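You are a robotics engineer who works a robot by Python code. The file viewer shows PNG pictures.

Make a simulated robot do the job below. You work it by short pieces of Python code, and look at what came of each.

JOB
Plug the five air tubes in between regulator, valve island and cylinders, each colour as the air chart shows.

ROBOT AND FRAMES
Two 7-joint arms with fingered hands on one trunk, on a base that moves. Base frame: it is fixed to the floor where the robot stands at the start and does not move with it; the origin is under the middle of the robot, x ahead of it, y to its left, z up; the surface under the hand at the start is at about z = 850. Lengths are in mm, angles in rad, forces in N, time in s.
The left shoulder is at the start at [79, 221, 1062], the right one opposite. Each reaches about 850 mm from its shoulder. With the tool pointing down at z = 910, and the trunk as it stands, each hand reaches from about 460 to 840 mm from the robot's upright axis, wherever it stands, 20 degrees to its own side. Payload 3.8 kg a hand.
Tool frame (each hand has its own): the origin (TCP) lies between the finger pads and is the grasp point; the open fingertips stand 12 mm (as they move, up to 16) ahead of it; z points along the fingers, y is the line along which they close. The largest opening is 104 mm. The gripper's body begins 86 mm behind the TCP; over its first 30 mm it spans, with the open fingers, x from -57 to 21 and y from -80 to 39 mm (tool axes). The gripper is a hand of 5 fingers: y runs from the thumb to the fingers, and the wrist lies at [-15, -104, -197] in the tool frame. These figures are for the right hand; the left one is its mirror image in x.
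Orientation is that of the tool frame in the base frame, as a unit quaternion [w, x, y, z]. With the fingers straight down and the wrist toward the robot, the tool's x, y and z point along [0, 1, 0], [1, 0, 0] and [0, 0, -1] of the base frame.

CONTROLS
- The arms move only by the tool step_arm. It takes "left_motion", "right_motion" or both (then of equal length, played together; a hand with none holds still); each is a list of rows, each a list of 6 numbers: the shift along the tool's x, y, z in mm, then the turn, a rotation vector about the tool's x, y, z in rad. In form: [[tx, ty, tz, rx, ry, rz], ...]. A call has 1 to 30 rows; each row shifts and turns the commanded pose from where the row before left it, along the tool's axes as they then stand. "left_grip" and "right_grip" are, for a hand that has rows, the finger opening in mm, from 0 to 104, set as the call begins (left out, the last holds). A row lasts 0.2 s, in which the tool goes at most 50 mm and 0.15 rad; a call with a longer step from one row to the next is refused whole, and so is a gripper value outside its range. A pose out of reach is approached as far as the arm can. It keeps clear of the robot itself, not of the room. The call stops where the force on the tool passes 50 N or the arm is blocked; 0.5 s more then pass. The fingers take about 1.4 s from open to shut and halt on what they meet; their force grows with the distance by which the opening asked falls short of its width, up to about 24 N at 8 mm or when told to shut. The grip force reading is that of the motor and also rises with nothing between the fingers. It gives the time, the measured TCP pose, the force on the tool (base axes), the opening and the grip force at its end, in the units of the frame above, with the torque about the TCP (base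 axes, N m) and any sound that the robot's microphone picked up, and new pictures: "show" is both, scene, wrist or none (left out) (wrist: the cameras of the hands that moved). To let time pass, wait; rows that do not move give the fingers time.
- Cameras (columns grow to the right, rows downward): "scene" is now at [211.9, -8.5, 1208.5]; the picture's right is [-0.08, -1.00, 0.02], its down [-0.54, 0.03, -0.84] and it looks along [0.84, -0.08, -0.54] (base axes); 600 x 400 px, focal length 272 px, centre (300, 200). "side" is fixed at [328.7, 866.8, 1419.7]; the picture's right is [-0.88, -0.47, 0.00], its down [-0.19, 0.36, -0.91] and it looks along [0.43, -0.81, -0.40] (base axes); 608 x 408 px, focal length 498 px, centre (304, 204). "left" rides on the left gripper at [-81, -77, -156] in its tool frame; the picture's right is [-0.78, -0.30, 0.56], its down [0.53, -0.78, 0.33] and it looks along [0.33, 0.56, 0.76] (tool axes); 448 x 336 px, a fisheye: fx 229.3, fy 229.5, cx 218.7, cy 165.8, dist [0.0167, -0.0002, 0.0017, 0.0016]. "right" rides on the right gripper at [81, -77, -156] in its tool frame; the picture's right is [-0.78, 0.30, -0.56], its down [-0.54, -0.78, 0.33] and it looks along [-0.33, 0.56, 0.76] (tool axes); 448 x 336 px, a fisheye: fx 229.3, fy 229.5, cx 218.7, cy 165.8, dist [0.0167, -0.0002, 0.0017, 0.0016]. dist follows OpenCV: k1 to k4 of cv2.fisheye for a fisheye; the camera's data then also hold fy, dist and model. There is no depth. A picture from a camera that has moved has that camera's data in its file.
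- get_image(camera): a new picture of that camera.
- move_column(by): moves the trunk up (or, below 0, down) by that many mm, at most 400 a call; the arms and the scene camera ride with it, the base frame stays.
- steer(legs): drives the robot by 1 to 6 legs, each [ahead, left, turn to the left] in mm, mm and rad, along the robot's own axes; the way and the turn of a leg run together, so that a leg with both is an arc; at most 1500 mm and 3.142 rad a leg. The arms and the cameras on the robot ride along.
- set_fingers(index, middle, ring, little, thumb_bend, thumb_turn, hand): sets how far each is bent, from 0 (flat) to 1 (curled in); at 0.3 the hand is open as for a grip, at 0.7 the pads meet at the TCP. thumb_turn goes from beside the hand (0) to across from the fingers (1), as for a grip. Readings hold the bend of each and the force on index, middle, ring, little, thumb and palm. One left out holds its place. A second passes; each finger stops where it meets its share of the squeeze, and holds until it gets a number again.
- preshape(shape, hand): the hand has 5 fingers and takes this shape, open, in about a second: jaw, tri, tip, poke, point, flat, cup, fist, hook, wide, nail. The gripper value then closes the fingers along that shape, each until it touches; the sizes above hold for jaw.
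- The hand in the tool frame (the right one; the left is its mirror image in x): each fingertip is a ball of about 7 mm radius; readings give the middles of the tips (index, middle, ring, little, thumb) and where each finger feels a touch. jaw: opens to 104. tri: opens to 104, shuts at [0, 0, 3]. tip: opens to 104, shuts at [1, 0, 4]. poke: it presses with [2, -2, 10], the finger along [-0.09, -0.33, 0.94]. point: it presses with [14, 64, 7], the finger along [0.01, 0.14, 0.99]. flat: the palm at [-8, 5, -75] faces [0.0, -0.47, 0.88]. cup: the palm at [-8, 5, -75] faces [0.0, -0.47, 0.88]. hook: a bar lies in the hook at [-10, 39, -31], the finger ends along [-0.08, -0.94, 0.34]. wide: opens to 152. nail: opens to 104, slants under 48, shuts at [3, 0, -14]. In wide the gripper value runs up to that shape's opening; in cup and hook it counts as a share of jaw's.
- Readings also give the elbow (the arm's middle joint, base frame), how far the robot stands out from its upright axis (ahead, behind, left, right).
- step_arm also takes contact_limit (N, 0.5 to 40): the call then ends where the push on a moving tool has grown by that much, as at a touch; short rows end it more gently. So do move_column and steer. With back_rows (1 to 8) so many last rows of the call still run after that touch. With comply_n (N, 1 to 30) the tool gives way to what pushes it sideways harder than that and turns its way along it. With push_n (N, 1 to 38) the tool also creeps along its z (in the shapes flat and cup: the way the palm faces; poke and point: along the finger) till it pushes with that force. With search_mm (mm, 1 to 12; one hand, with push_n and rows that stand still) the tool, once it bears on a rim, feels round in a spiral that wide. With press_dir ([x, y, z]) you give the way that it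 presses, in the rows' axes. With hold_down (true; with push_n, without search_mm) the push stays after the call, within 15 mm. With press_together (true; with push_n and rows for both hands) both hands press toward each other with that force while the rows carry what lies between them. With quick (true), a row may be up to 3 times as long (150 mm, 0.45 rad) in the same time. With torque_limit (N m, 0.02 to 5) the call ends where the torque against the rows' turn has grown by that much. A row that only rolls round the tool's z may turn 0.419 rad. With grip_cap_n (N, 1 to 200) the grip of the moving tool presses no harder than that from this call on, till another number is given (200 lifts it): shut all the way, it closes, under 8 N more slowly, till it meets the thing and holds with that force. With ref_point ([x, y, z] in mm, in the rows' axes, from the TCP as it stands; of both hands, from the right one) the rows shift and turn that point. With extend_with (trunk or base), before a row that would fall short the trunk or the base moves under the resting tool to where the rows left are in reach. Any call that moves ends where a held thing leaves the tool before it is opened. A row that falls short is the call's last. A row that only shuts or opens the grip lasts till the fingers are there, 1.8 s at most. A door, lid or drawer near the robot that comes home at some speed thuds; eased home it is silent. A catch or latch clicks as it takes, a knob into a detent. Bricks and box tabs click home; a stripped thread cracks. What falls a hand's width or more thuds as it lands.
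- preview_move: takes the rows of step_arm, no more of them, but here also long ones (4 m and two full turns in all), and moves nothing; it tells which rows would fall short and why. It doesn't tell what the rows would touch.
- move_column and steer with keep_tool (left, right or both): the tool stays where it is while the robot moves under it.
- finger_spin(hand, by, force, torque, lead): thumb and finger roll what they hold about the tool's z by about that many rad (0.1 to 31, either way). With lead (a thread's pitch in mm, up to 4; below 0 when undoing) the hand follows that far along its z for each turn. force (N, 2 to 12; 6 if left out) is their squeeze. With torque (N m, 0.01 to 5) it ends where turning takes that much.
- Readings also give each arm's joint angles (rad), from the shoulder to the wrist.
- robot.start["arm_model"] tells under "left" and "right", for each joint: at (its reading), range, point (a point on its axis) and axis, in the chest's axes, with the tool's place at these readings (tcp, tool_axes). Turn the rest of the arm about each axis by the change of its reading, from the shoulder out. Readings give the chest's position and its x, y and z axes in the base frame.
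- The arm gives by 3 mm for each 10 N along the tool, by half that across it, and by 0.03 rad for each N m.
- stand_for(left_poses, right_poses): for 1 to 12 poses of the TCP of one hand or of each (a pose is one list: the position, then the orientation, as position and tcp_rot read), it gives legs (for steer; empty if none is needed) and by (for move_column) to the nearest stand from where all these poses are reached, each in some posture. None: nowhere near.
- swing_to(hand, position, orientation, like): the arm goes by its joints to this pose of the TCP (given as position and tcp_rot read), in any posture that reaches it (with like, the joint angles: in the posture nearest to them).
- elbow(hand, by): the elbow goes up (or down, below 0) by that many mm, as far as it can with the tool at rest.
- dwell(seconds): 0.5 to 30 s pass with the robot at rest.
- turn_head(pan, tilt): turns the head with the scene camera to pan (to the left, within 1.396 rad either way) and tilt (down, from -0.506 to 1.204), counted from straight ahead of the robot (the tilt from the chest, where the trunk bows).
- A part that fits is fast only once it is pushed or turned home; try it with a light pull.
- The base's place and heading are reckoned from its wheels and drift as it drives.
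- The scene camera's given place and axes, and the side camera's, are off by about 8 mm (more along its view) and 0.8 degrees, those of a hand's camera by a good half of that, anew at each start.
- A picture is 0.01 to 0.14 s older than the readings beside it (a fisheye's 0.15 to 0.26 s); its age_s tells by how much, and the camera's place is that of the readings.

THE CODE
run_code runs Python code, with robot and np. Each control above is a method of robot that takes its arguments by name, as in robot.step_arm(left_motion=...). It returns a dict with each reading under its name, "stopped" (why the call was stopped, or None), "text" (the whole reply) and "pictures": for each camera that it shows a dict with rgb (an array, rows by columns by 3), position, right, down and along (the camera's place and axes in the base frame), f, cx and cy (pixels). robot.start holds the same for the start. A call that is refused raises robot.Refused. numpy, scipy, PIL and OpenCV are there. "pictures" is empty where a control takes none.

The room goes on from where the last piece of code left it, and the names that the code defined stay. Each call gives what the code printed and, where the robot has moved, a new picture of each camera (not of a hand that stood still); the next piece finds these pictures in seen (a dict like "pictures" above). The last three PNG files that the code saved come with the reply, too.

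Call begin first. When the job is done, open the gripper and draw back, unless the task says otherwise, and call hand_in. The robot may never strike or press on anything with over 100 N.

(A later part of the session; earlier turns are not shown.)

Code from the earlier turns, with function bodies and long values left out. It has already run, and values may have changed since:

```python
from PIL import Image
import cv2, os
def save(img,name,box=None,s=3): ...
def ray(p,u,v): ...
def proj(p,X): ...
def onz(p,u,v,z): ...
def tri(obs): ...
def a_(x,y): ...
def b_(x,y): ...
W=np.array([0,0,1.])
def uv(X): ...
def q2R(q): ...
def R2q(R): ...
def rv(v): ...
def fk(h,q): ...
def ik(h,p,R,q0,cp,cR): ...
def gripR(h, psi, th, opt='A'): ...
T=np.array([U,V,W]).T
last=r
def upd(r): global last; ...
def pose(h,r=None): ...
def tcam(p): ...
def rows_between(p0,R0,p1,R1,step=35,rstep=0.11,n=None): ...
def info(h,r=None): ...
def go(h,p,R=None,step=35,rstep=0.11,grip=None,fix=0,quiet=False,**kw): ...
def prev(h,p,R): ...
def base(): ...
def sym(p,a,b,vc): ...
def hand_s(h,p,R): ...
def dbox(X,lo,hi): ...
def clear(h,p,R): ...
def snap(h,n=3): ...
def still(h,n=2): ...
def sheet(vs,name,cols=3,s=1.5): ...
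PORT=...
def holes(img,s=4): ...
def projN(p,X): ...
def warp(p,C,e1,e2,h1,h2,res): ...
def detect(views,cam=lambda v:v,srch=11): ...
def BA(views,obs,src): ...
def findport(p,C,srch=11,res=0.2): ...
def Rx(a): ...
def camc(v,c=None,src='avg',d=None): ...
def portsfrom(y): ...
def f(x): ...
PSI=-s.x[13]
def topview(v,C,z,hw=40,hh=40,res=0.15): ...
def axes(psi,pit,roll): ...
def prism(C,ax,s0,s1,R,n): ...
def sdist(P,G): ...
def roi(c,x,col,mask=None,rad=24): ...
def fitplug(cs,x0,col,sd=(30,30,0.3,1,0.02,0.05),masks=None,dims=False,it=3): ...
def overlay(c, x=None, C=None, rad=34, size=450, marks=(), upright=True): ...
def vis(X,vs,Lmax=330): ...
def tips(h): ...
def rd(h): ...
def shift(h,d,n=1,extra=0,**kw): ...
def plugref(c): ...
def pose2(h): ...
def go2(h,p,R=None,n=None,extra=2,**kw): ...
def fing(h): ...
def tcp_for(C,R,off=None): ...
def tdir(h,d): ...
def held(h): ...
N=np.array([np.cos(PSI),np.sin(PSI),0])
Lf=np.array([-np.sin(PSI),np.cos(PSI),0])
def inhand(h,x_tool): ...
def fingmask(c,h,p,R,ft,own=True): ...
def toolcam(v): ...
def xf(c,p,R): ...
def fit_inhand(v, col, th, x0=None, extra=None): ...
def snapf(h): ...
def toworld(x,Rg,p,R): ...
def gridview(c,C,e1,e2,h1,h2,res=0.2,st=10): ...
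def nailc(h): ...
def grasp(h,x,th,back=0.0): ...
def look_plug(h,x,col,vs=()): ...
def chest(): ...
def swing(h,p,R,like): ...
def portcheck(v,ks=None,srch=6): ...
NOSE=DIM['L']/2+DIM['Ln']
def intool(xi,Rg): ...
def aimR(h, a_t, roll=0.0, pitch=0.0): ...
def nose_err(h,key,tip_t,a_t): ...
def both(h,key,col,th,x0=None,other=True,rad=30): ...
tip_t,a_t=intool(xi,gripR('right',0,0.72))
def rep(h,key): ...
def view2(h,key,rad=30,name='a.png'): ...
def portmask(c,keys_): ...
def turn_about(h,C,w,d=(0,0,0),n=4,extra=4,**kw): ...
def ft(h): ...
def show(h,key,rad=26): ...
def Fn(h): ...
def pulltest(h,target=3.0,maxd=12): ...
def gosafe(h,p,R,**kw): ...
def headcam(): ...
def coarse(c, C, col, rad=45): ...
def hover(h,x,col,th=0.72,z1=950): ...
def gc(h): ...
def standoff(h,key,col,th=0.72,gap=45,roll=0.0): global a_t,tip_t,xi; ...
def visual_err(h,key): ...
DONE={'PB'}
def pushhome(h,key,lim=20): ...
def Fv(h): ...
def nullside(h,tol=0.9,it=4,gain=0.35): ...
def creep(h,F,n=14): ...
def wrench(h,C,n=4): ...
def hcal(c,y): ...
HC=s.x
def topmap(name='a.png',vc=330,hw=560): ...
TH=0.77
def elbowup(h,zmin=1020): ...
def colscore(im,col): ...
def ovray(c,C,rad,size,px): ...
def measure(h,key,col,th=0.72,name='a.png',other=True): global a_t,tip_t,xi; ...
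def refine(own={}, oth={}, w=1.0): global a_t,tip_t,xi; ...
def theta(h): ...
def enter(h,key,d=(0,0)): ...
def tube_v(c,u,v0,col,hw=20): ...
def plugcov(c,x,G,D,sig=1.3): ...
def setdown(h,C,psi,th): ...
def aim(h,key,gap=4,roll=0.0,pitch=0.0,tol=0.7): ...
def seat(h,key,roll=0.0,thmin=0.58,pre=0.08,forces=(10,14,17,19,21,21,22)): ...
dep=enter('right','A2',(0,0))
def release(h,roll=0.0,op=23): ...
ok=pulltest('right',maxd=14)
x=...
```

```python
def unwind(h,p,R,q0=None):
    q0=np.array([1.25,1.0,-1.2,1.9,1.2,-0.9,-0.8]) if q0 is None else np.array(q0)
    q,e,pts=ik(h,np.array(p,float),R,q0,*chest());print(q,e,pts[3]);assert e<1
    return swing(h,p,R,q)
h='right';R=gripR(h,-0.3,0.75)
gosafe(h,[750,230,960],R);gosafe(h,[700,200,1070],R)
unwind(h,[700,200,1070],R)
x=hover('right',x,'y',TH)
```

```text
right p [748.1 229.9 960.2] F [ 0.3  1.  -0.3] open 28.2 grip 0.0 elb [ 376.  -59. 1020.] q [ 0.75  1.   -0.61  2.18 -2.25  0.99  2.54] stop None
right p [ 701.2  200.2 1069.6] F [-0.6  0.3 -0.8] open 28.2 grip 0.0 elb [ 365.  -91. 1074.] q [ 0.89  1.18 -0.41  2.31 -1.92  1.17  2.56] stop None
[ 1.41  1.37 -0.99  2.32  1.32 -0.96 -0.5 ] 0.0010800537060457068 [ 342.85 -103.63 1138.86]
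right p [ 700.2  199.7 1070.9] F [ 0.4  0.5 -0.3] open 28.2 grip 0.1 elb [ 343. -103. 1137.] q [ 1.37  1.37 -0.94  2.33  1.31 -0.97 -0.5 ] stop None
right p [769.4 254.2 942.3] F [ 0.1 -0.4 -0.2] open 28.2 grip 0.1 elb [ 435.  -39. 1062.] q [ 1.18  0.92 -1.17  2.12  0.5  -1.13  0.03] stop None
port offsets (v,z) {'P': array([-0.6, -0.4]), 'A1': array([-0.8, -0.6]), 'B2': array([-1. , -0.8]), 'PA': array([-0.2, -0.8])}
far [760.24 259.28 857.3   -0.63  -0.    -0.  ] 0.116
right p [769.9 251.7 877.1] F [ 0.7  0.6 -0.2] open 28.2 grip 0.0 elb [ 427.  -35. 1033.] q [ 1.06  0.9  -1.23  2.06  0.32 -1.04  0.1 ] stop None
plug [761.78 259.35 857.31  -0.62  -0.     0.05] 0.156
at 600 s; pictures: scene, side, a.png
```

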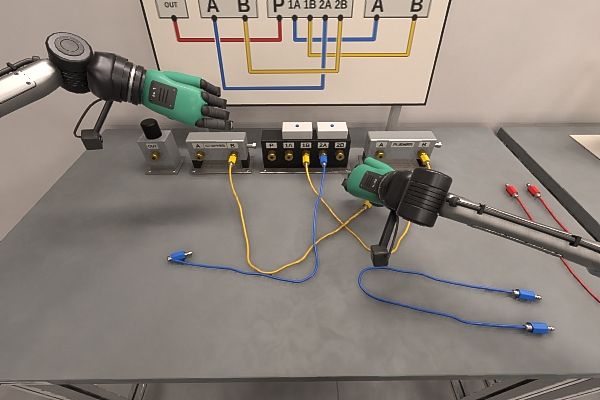

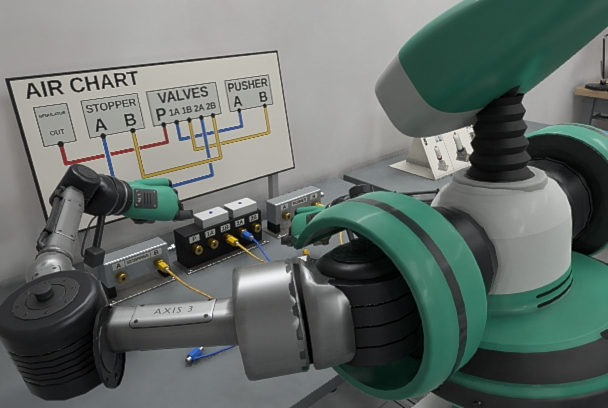

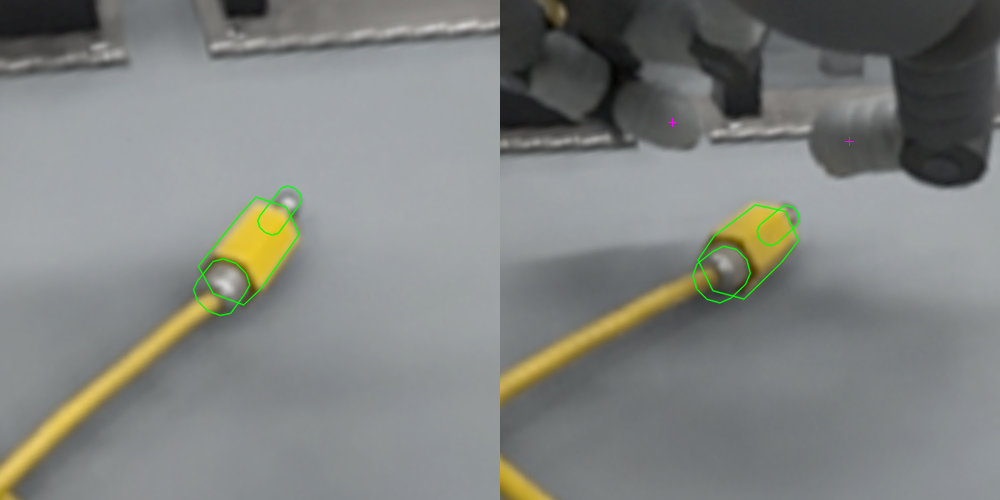

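```python
def standoff(h,key,col,th=0.77,gap=50,roll=0.0,tha=0.6):
    R=rv(N*roll)@gripR(h,PSI,tha)
    gosafe(h,tcp_for(PORT[key]-N*(NOSE+gap),R,gc(h)),R,step=10,rstep=0.05);fing(h)
    assert held(h)
    measure(h,key,col,th)
ok=grasp(h,np.array([761,259.6,857.3,-0.62,0,0]),TH,back=3.0);print(ok)
if ok:
    shift(h,W*35,n=5)
    R=rv(N*0.3)@gripR(h,-0.15,0.62)
    gosafe(h,tcp_for([775,295,903],R,gc(h)),R,step=12,rstep=0.05);fing(h)
    gosafe('left',[830,520,1015],gripR('left',-0.55,0.95))
    standoff(h,'B2','y',TH,gap=50,roll=0.4)
```

```text
err [-1.05  0.1   1.31]
right open 27.8 grip 0.1 ff [0.0, 0.1, 0.0, 0.0, 1.7, 0.1] tips [1.7, 21.6, -14.3] [1.8, -22.3, -15.5] touch [None, None, None, None, [6.7, -16.8, -7.4]] F [-0.5  0.4  2.4] []
[858.95 859.69] stopped in row 9 (right hand): the force on the tool changed by as much as was asked; the commanded pose now lies on the row's line, as far along as the tool got
right open 10.8 grip 4.1 ff [5.8, 0.0, 0.0, 0.0, 5.3, 0.0] tips [3.9, 11.8, -13.1] [3.0, -15.4, -15.0] touch [[4.2, 7.5, -11.4], None, None, None, [2.8, -9.1, -11.1]] F [-0.3  1.3  1.3] []
right open 11.5 grip 3.1 ff [2.9, 0.1, 0.0, 0.0, 2.9, 0.1] tips [3.3, 11.1, -13.5] [3.0, -15.4, -15.0] touch [[3.9, 6.5, -13.5], None, None, None, [3.7, -10.4, -11.2]] F [ 0.4 -0.7 -0.1] []
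right open 8.7 grip 11.7 ff [9.7, 0.1, 0.1, 0.1, 9.8, 0.0] tips [3.9, 10.5, -12.7] [2.3, -15.3, -14.6] touch [[3.1, 5.5, -11.6], None, None, None, [3.2, -9.8, -11.3]] F [-0.1  0.3 -1.2] []
True
right p [784.7 296.3 894. ] F [-0.  -0.2 -0.5] open 8.6 grip 10.7 elb [ 424.  -54. 1071.] q [ 1.22  1.   -1.32  1.84  1.49 -0.4  -0.86] stop None
right open 8.6 grip 10.7 ff [10.2, 0.0, 0.0, 0.1, 10.1, 0.0] tips [3.9, 10.5, -12.7] [3.0, -14.0, -15.6] touch [[4.6, 5.8, -12.3], None, None, None, [1.3, -8.7, -11.2]] F [-0.  -0.2 -0.5] []
left p [ 830.   520.4 1013.9] F [-0.5  0.  -0.6] open 26.9 grip 0.1 elb [ 460.  835. 1114.] q [ 1.5   0.92 -1.3   1.48  2.29 -0.93 -2.18] stop None
right p [807.  318.  894.4] F [ 0.1 -1.1 -0.5] open 8.4 grip 10.9 elb [ 437.  -29. 1040.] q [ 1.09  0.87 -1.15  1.62  2.04 -0.52 -1.53] stop None
right open 8.4 grip 10.9 ff [9.7, 0.0, 0.1, 0.0, 9.6, 0.0] tips [4.1, 10.2, -13.2] [3.9, -13.2, -16.0] touch [[3.5, 6.0, -13.6], None, None, None, [3.6, -8.9, -10.8]] F [ 0.1 -1.1 -0.5] []
inhand [-7.49 -1.47  5.25 -0.07  0.21  0.01] 0.091 [-13.04  -1.5    7.7 ]
port offsets (v,z) {'P': array([ 0.8, -0.8]), 'A1': array([ 0.6, -0.8])}
at 618 s; pictures: scene, right, left, side, a.png
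```

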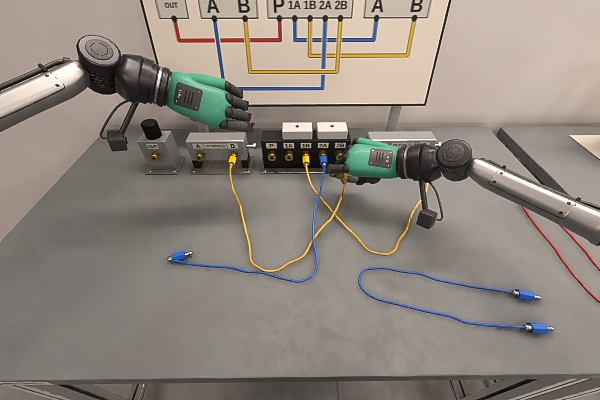

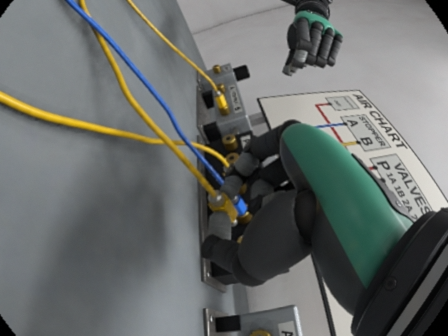

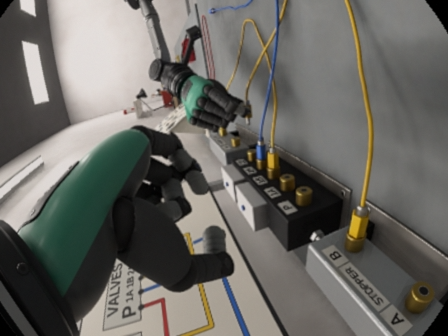

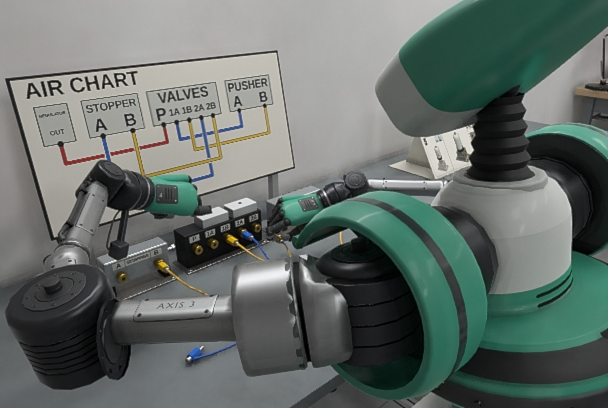

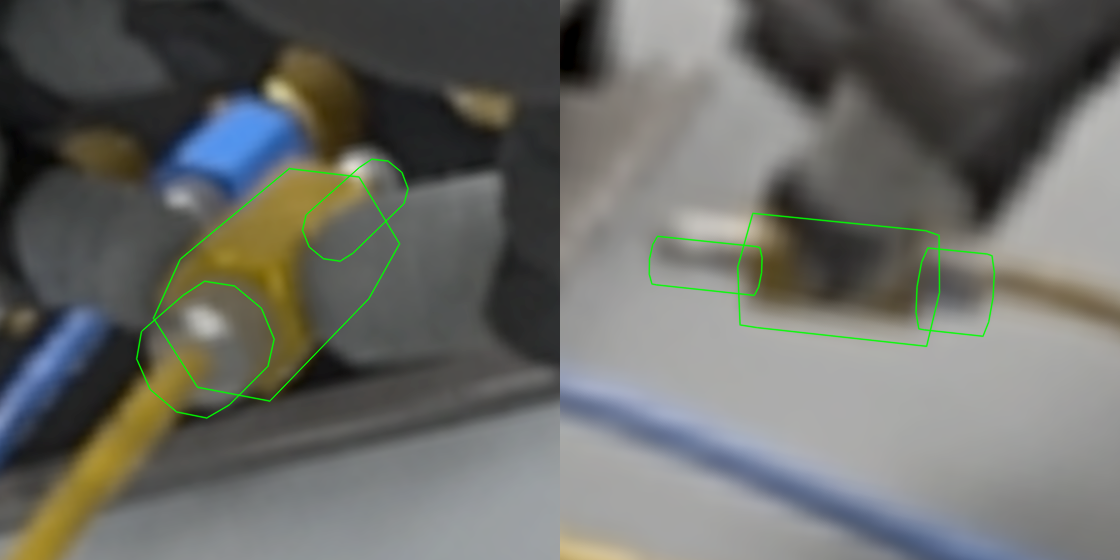

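```python
refine(own={'nose':(368,176),'tail':(195,362)},oth={'nose':(100,239),'tail':(425,282)},w=1.5)
aim('right','B2',roll=0.4);view2('right','B2')
```

```text
refined [-8.06 -1.58  6.17 -0.    0.22 -0.03]
vis err [-16.11  -0.06   0.7 ] axis [ 0. -0.] off [0.  0.3 0. ] ['P', 'A1']
vis err [-11.1   -0.37  -0.03] axis [ 0. -0.] off [ 0.  -0.2 -0.3] ['A1']
vis err [-6.67 -1.05  0.5 ] axis [ 0. -0.] off [ 0.   0.3 -0.6] ['A1']
vis err [-1.98  2.14 -0.22] axis [ 0. -0.] off [ 0.  -1.1 -0.2] ['A1']
vis err [-3.85 -1.71 -0.29] axis [-0. -0.] off [ 0.   0.3 -1.6] ['A1']
vis err [-3.91 -0.29  0.41] axis [0. 0.] off [0.  0.2 0.5] ['A1']
right p [848.7 318.3 894.6] F [ 0.5 -0.9 -0.5] open 7.9 grip 10.1 elb [ 469.    5. 1032.] q [ 1.14  0.72 -1.1   1.36  2.08 -0.68 -1.6 ] stop None
right open 7.9 grip 10.1 ff [10.3, 0.0, 0.0, 0.0, 10.5, 0.1] tips [4.0, 10.7, -13.4] [3.3, -13.1, -14.6] touch [[4.4, 6.3, -11.5], None, None, None, [3.0, -9.0, -10.7]] F [ 0.5 -0.9 -0.5] []
at 627 s; pictures: scene, right, side, b.png, a.png
```

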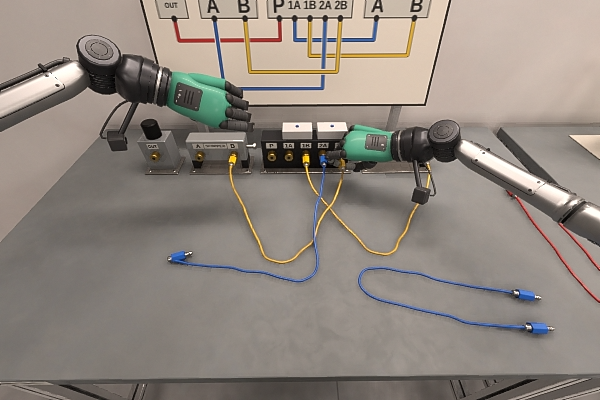

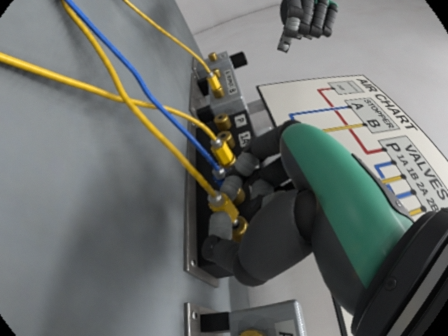

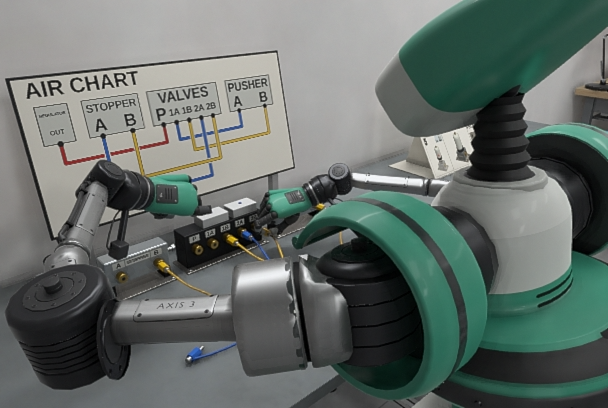

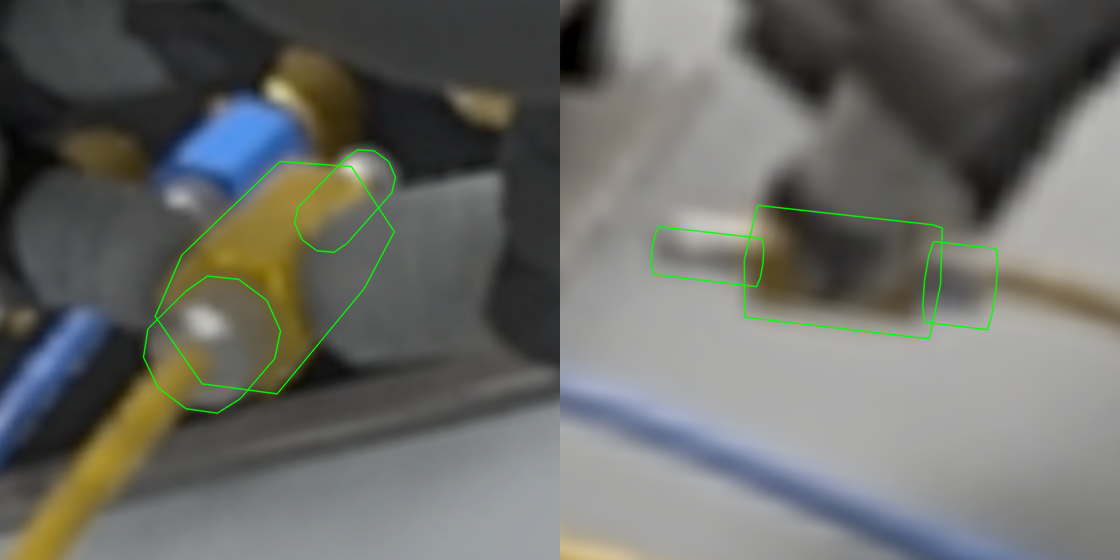

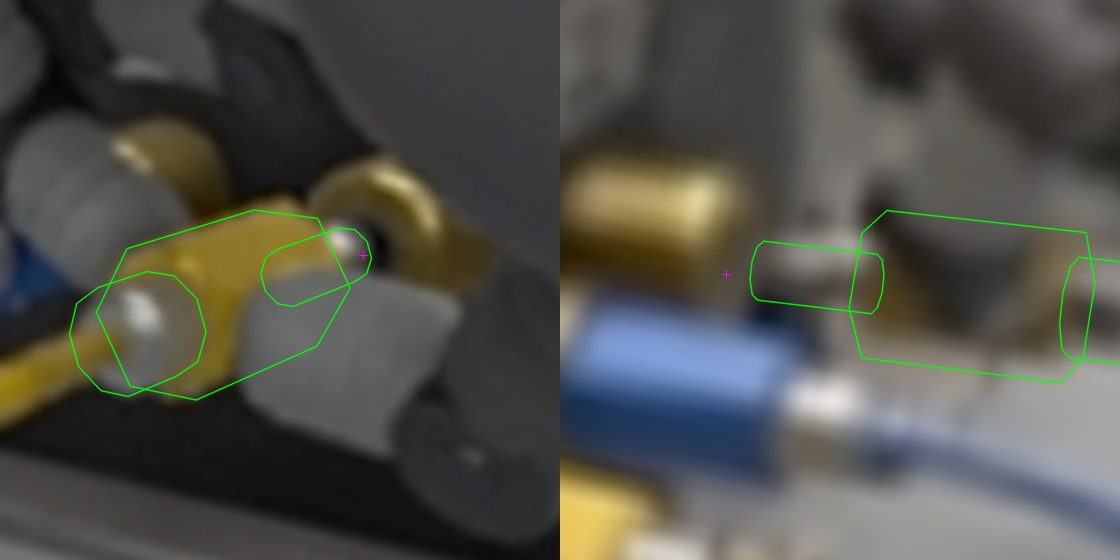

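```python
def finish(h,key,d=(0,0),roll=0.0):
    dep=enter(h,key,d);fing(h);ok=False
    if dep>2.5: ok=seat(h,key,roll);print('SNAP',ok);fing(h)
    if ok:
        ok=pulltest(h,maxd=15)
        if ok and release(h,roll): DONE.add(key)
    show(h,key,30);return ok
finish('right','B2',(-0.4,0),0.4)
```

```text
nose [5.3 0.4 0.7] F [-0.5  2.9 -0.4] open 7.7 ff [20.4, 0.0, 0.0, 0.0, 20.9, 0.0] ["stopped in row 12 (right hand): the force on the tool changed by as much as was asked; the commanded pose now lies on the row's line, as far along as the tool got"]
F [-0.9  2.8 -0.2] M [-0.01  0.03  0.08] ff 20.6 21.1 mid [848.1 311.6 903.2] []
right open 7.7 grip 23.8 ff [20.6, 0.1, 0.1, 0.0, 21.1, 0.0] tips [2.8, 9.3, -14.4] [4.3, -13.5, -15.4] touch [[0.2, 5.1, -11.3], None, None, None, [3.6, -8.0, -10.7]] F [-1.6  2.6 -0.2] []
F [-2.4  1.5 -1.5] M [ 0.01 -0.02  0.02] ff 21.7 23.7 mid [847.4 312.1 902. ] []
F [-5.9  1.4 -1.9] M [-0.01 -0.04 -0.04] ff 22.6 26.5 mid [852.7 312.2 902.9] []
  F [-9.4 -0.3 -3. ] M [ 20. -23.   1.] th 0.55
F [-11.3   0.7  -2.8] M [-0.03 -0.06 -0.06] ff 23.6 29.2 mid [856.6 312.1 901.4] ['heard: snap']
SNAP True
right open 7.6 grip 24.4 ff [23.6, 0.0, 0.0, 0.0, 29.2, 0.1] tips [2.7, 10.9, -14.5] [2.9, -12.7, -15.0] touch [[1.2, 6.2, -10.8], None, None, None, [2.0, -8.2, -11.1]] F [-11.1   0.9  -3.9] ['heard: snap']
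back 2.5 F -6.8; back 5.0 F -0.8; back 6.3 F 1.0; back 7.2 F 2.5; back 7.9 F 4.4; HOLDS
F [ 4.4  0.7 -5.3] M [ 0.05  0.14 -0.06] ff 18.9 27.8 mid [856.3 311.9 900.2] []
right open 23.2 grip 0.0 ff [0.0, 0.0, 0.0, 0.1, 0.0, 0.0] tips [2.6, 19.1, -14.0] [2.5, -20.4, -14.5] touch None F [ 0.4 -0.6  0.1] []
F [0.2 0.4 0.4] M [-0.    0.01 -0.01] ff 0.1 0.1 mid [842.2 303.  923.4] []
right p [811.5 308.9 959.3] F [ 0.1  0.  -0.1] open 23.1 grip 0.0 elb [ 445.  -29. 1054.] q [ 1.16  0.87 -1.04  1.59  2.06 -0.73 -1.51] stop None
at 654 s; pictures: scene, right, side, a.png
```

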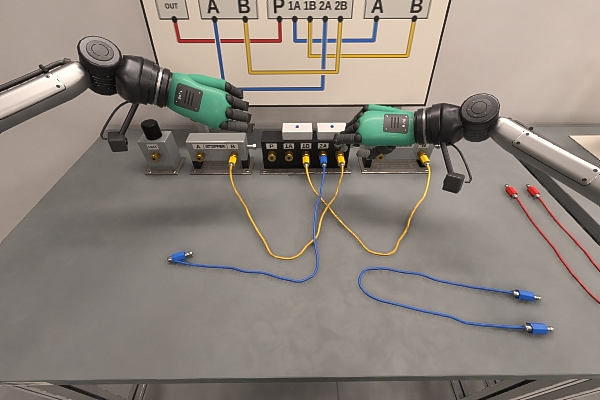

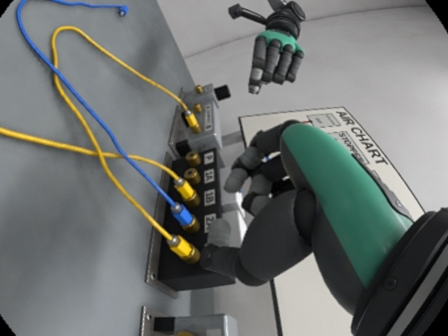

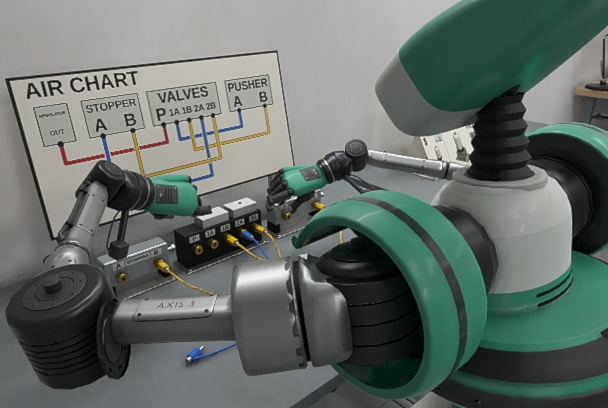

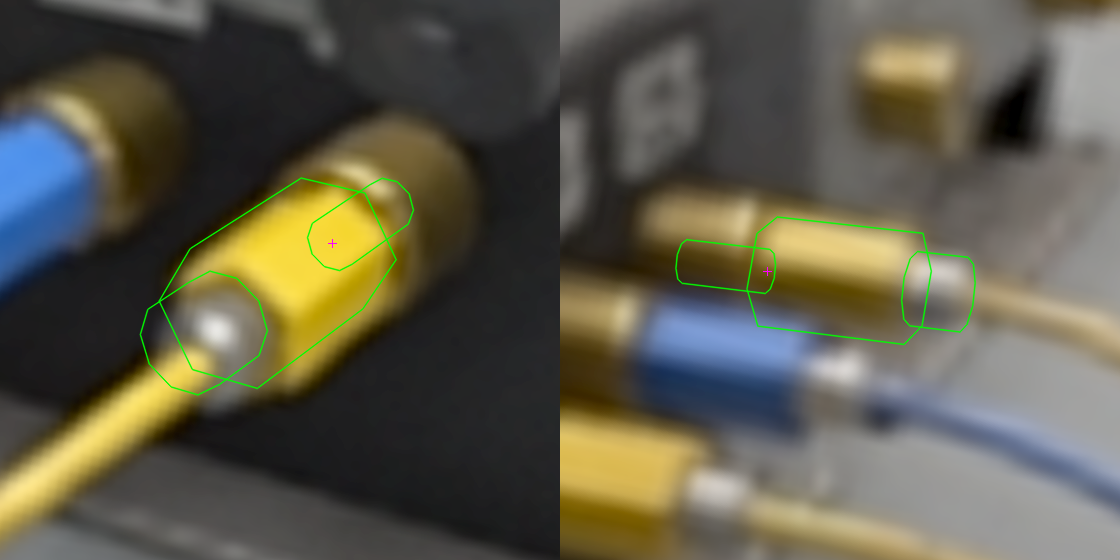

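```python
gosafe('right',[760,130,1030],gripR('right',0,0.7))
h='left';R=gripR(h,-0.9,0.5)
gosafe(h,[740,600,1020],gripR(h,-0.7,0.7))
gosafe(h,tcp_for([640,610,940],R,nailc(h)),R);still(h);v1=snap(h);c=camc(v1)
Image.fromarray(gridview(c,[620,620,854],[0,-1,0],[-1,0,0],80,60,res=0.2)).save('a.png')
x,e=fitplug([c],[625,627,857.3,-1.25,0,0],'b',sd=(30,30,0.02,1,0.005,0.05));print(x,e)
sheet([overlay(c,x,rad=50,size=600)],'b.png',1,1)
```

```text
right p [ 759.5  130.5 1029.7] F [ 0.2  0.3 -0.1] open 23.1 grip 0.1 elb [ 346. -102. 1124.] q [ 1.25  1.35 -0.94  1.88  1.9  -0.92 -1.41] stop None
left p [ 739.8  598.7 1022.3] F [0.5 0.2 0.5] open 26.9 grip 0.0 elb [ 412.  869. 1135.] q [ 1.54  1.12 -1.26  1.59  2.32 -1.31 -2.1 ] stop None
left p [645.6 606.3 927.6] F [-0.7  0.6  0. ] open 26.9 grip 0.0 elb [ 386.  886. 1124.] q [ 1.44  1.23 -1.37  1.8   2.26 -1.38 -2.17] stop None
[627.38 628.89 857.3   -1.22  -0.02  -0.07] 0.21521329963060873
at 659 s; pictures: scene, right, left, side, a.png, b.png
```

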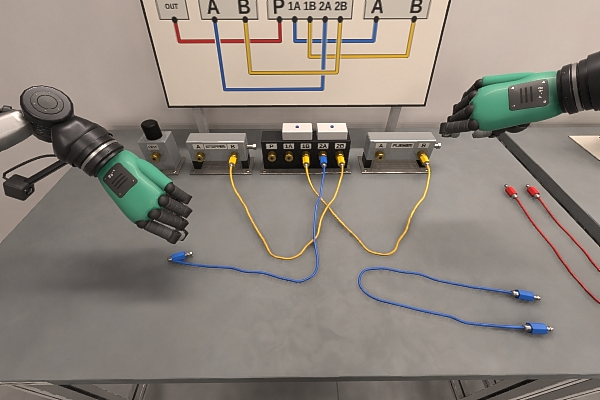

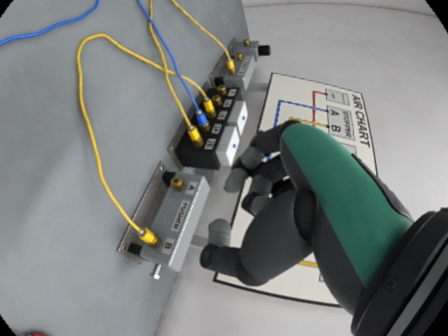

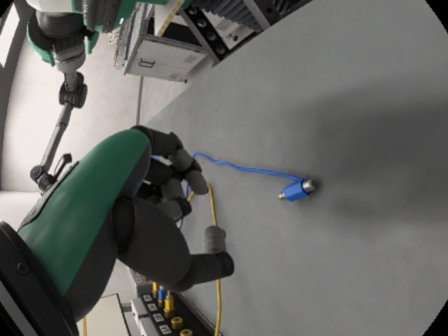

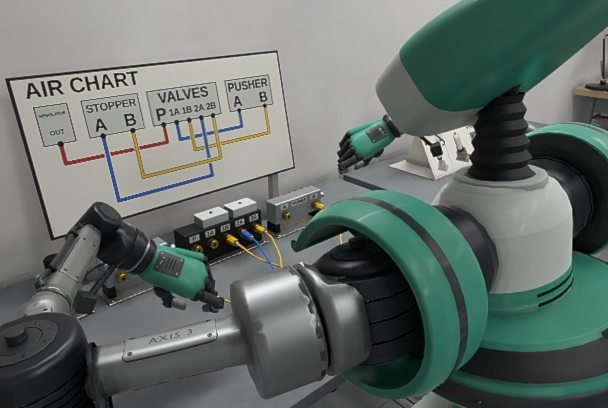

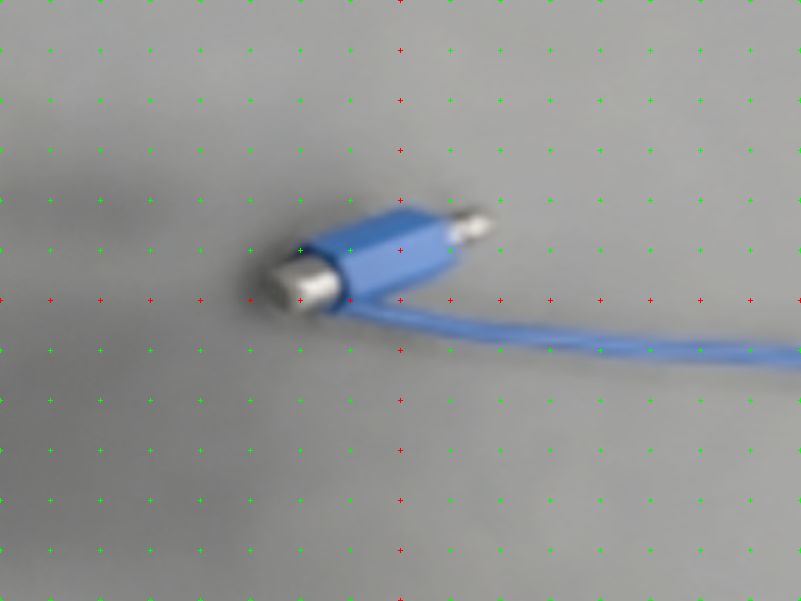

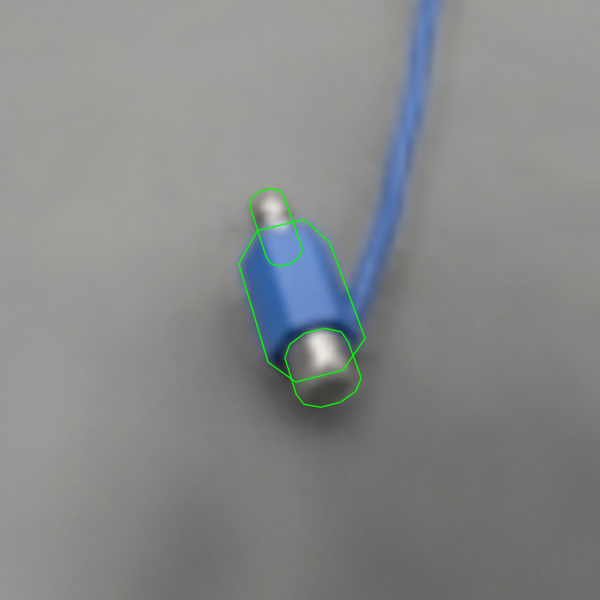

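```python
n=np.array([np.cos(x[3]),np.sin(x[3]),0]);l=np.array([-n[1],n[0],0])
upd(robot.step_arm(left_motion=[[0]*6]*6,left_grip=15));fing(h)
t=np.array(last['left_fingertips']);off=(t[0]+t[4])/2
R=gripR(h,x[3],0.45);C=np.r_[x[:2],0]+n*20+l*1.5
gosafe(h,tcp_for(C+[0,0,890],R,off),R)
go2(h,tcp_for(C+[0,0,869],R,off),R);err=C+[0,0,869]-(pose2(h)[0]+R@off);print(err)
if np.linalg.norm(err[:2])>1: shift(h,[err[0],err[1],0],extra=2)
v=snapf(h);a=overlay(camc(v),x,C=C+[0,0,856],rad=45,size=500)
r=shift(h,[0,0,-16],n=16,contact_limit=2.0);fing(h);print(tips(h))
v=snapf(h);b=overlay(camc(v),x,C=C+[0,0,856],rad=45,size=500)
sheet([a,b],'a.png',2,1)
```

```text
left open 14.5 grip 0.0 ff [0.1, 0.1, 0.1, 0.1, 0.1, 0.1] tips [-2.0, 14.3, -13.2] [-3.0, -14.8, -14.4] touch None F [-0.3  0.5 -0.3] []
left p [637.8 601.7 877.5] F [-0.  -0.2 -0.5] open 14.6 grip 0.1 elb [ 424.  863. 1106.] q [ 1.43  1.07 -1.47  1.64  2.19 -1.56 -2.42] stop None
[-0.58 -0.86  0.75]
left open 15.1 grip 0.1 ff [0.1, 0.1, 0.0, 0.0, 0.0, 0.1] tips [-2.0, 14.3, -13.2] [-3.0, -14.8, -14.4] touch None F [0.  0.  0.1] []
[[622.25 603.59 858.72]
 [649.1  614.9  859.44]]
at 667 s; pictures: scene, left, side, a.png
```

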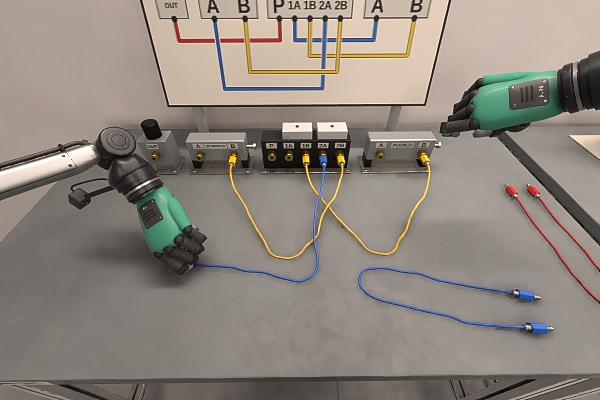

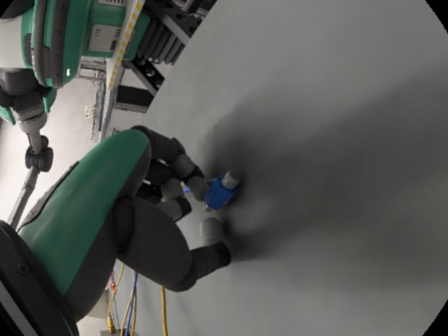

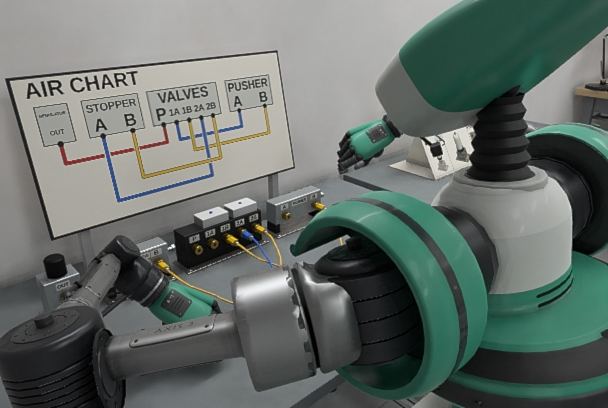

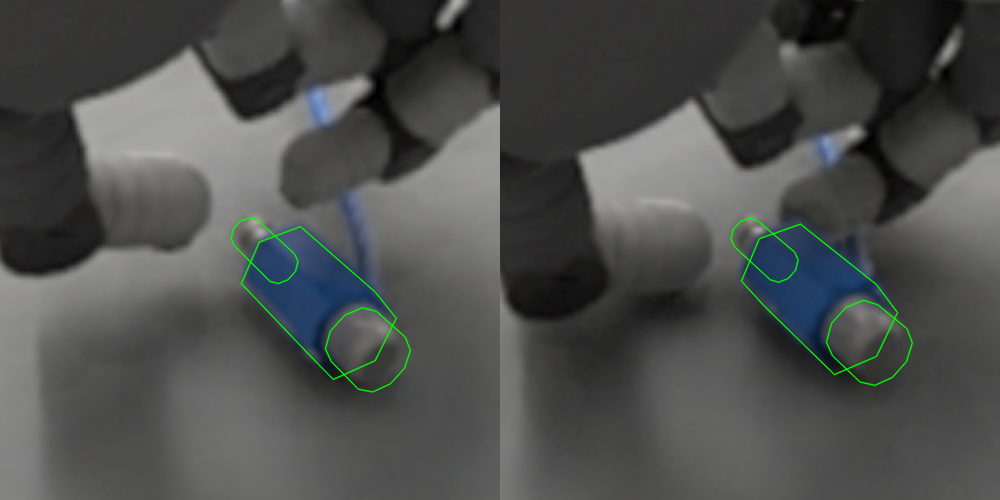

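```python
r=upd(robot.step_arm(left_motion=[[0]*6]*8,left_grip=0,grip_cap_n=6));fing(h)
shift(h,[0,0,4],n=2,extra=2);fing(h)
zc=tips(h).mean(0)[2]
for (uu,vv,ps) in [(655,622,-0.7),(680,640,-0.2),(745,660,0.25)]:
    R=gripR(h,ps,0.45);gosafe(h,tcp_for([uu,vv,zc],R,off),R,step=8,rstep=0.06);fing(h)
r=shift(h,[0,0,-8],n=8,contact_limit=1.5)
upd(robot.step_arm(left_motion=[[0]*6]*7,left_grip=27))
shift(h,[0,0,50],n=5)
gosafe('left',[720,780,1020],gripR('left',-0.2,0.7))
hc=topmap()
```

```text
left open 2.0 grip 6.0 ff [4.7, 0.0, 0.0, 0.0, 4.7, 0.1] tips [-4.0, 6.4, -14.2] [-1.9, -10.0, -16.8] touch [[-4.6, 1.3, -13.1], None, None, None, [-4.6, -5.1, -13.9]] F [-0.4 -1.8  1.8] []
left open 1.7 grip 5.8 ff [4.5, 0.0, 0.0, 0.0, 4.5, 0.1] tips [-4.0, 6.4, -14.2] [-1.9, -10.0, -16.8] touch [[-3.7, 1.2, -11.6], None, None, None, [-3.4, -4.9, -14.0]] F [ 0.2 -0.2 -0.1] []
left p [660.1 617.3 852.4] F [-0.2 -0.6 -1. ] open 1.7 grip 5.2 elb [ 383.  884. 1104.] q [ 1.31  1.22 -1.42  1.75  2.18 -1.18 -2.13] stop None
left open 1.7 grip 5.2 ff [4.5, 0.0, 0.0, 0.0, 4.4, 0.0] tips [-4.0, 6.4, -14.2] [-1.9, -10.0, -16.8] touch [[-4.6, 1.6, -13.0], None, None, None, [-4.5, -5.6, -14.6]] F [-0.2 -0.6 -1. ] []
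left p [689.1 637.8 852.7] F [-0.4  0.2 -0.9] open 1.0 grip 2.4 elb [ 349.  895. 1113.] q [ 1.28  1.34 -1.42  1.88  2.04 -0.82 -1.69] stop None
left open 1.0 grip 2.4 ff [2.5, 0.0, 0.1, 0.0, 2.7, 0.0] tips [-4.5, 6.2, -13.2] [-2.2, -10.8, -14.4] touch [[-3.4, 1.2, -11.9], None, None, None, [-3.3, -4.7, -12.6]] F [-0.4  0.2 -0.9] []
left p [752.4 661.2 852.9] F [0.4 0.4 0. ] open 1.0 grip 3.0 elb [ 371.  889. 1116.] q [ 1.36  1.26 -1.49  1.81  1.7  -0.62 -1.09] stop None
left open 1.0 grip 3.0 ff [2.5, 0.1, 0.1, 0.0, 2.6, 0.0] tips [-4.5, 6.2, -13.2] [-2.2, -10.8, -14.4] touch [[-3.4, 0.7, -12.7], None, None, None, [-2.6, -5.4, -13.1]] F [0.4 0.4 0. ] []
left p [ 721.9  780.4 1019.9] F [-0.1 -0.  -1. ] open 28.6 grip 0.0 elb [ 299.  914. 1150.] q [ 1.42  1.54 -1.2   1.64  2.36 -1.16 -2.05] stop None
at 684 s; pictures: scene, left, side, a.png
```

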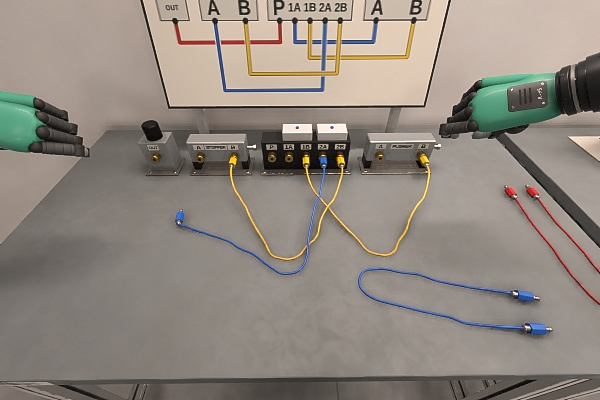

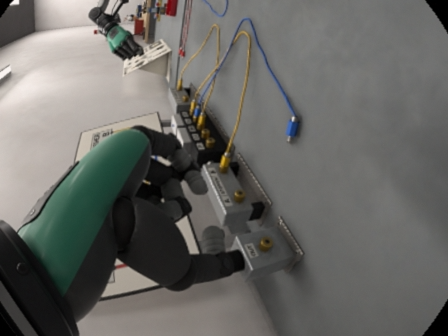

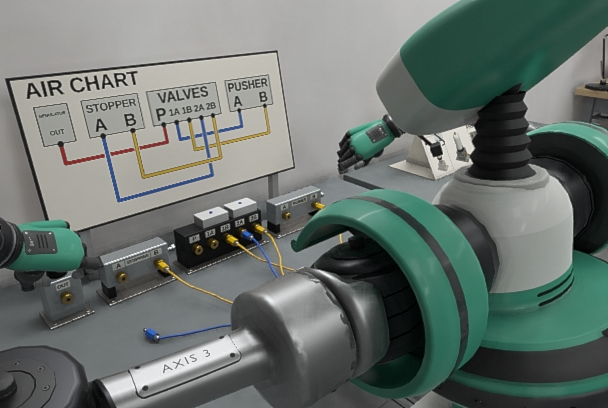

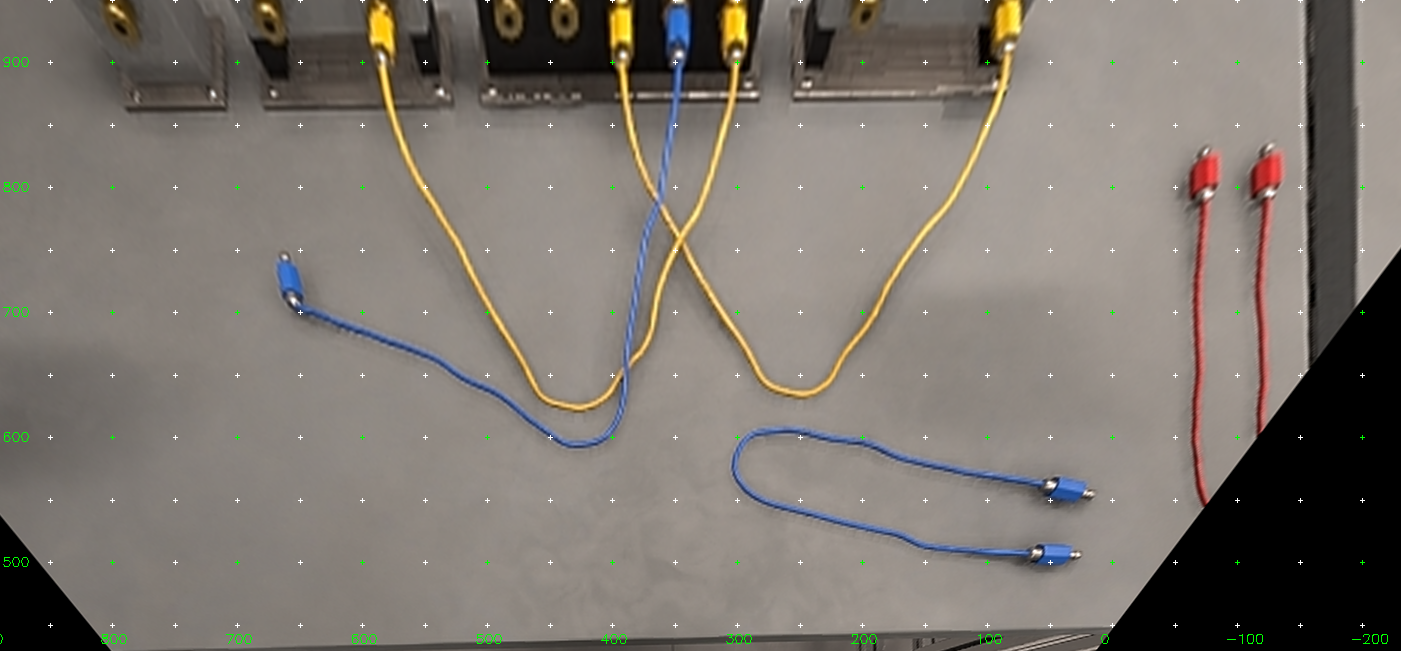

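```python
h='left'
x=hover(h,np.array([726,660,857.3,0.2,0,0]),'b',TH)
os.replace('a.png','b.png')
elbowup(h,1020)
ok=grasp(h,x,TH,back=3.0);print(ok)
if ok:
    shift(h,W*35,n=5)
    gosafe('right',[840,470,1015],gripR('right',0.55,0.95))
    standoff(h,'SA','b',TH,gap=50,tha=0.7)
```

```text
left p [737.7 660.8 943.7] F [ 0.2  0.6 -0.3] open 28.6 grip 0.0 elb [ 316.  911. 1134.] q [ 1.28  1.48 -1.3   2.12  1.44 -0.51 -0.99] stop None
port offsets (v,z) {'OUT': array([-0.6,  0.2]), 'SA': array([-0.4,  0.4])}
far [723.63 658.58 857.3    0.16  -0.     0.01] 0.156
left p [734.7 660.8 878.1] F [ 0.5 -0.8  0.2] open 28.6 grip 0.2 elb [ 322.  905. 1122.] q [ 1.16  1.44 -1.36  2.05  1.44 -0.35 -1.11] stop None
plug [724.21 658.81 857.3    0.14  -0.01  -0.02] 0.157
err [1.06 0.11 1.38]
left open 26.7 grip 0.2 ff [0.9, 0.1, 0.0, 0.1, 1.6, 0.0] tips [-1.5, 21.0, -14.3] [-1.8, -20.8, -14.8] touch [[-6.1, 16.7, -5.7], None, None, None, [-7.3, -15.5, -8.3]] F [-0.1 -0.4  1.6] []
[857.97 858.18] stopped in row 10 (left hand): the force on the tool changed by as much as was asked; the commanded pose now lies on the row's line, as far along as the tool got
left open 11.4 grip 4.7 ff [7.9, 0.0, 0.0, 0.0, 5.4, 0.1] tips [-3.4, 11.6, -13.8] [-2.7, -15.4, -14.6] touch [[-5.8, 7.2, -9.6], None, None, None, [-3.9, -9.1, -12.1]] F [ 0.1 -0.3  4.1] []
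left open 11.2 grip 2.7 ff [3.2, 0.1, 0.0, 0.0, 3.2, 0.1] tips [-2.3, 11.9, -13.1] [-2.7, -15.4, -14.6] touch [[-3.6, 6.7, -12.0], None, None, None, [-3.4, -9.6, -12.0]] F [ 0.3 -0.2 -0.7] []
left open 9.1 grip 10.9 ff [9.6, 0.1, 0.1, 0.1, 9.7, 0.1] tips [-5.0, 10.5, -13.4] [-3.2, -13.7, -15.0] touch [[-3.5, 6.0, -11.7], None, None, None, [-3.3, -8.9, -10.4]] F [ 0.6 -0.4  0.4] []
True
right p [ 839.3  470.2 1018.1] F [-0.2  0.8  0. ] open 23.1 grip 0.1 elb [ 526.   85. 1073.] q [ 1.37  0.41 -1.09  1.36  1.74 -0.88 -1.78] stop None
left p [803.  642.5 892.6] F [ 0.1  0.6 -0.1] open 8.3 grip 10.4 elb [ 391.  882. 1104.] q [ 1.31  1.19 -1.36  1.7   1.88 -0.6  -1.56] stop None
left open 8.3 grip 10.4 ff [9.6, 0.0, 0.0, 0.0, 9.5, 0.1] tips [-5.0, 10.5, -13.4] [-3.8, -15.1, -13.5] touch [[-3.8, 6.1, -13.1], None, None, None, [-3.9, -9.0, -10.7]] F [ 0.1  0.6 -0.1] []
inhand [-10.86   2.26   4.88   0.01   0.06  -0.34] 0.137 [-12.52   2.3    6.59]
port offsets (v,z) {'SA': array([-0.4, -0.6]), 'P': array([-0.8, -0.8])}
at 707 s; pictures: scene, right, left, side, b.png, a.png
```

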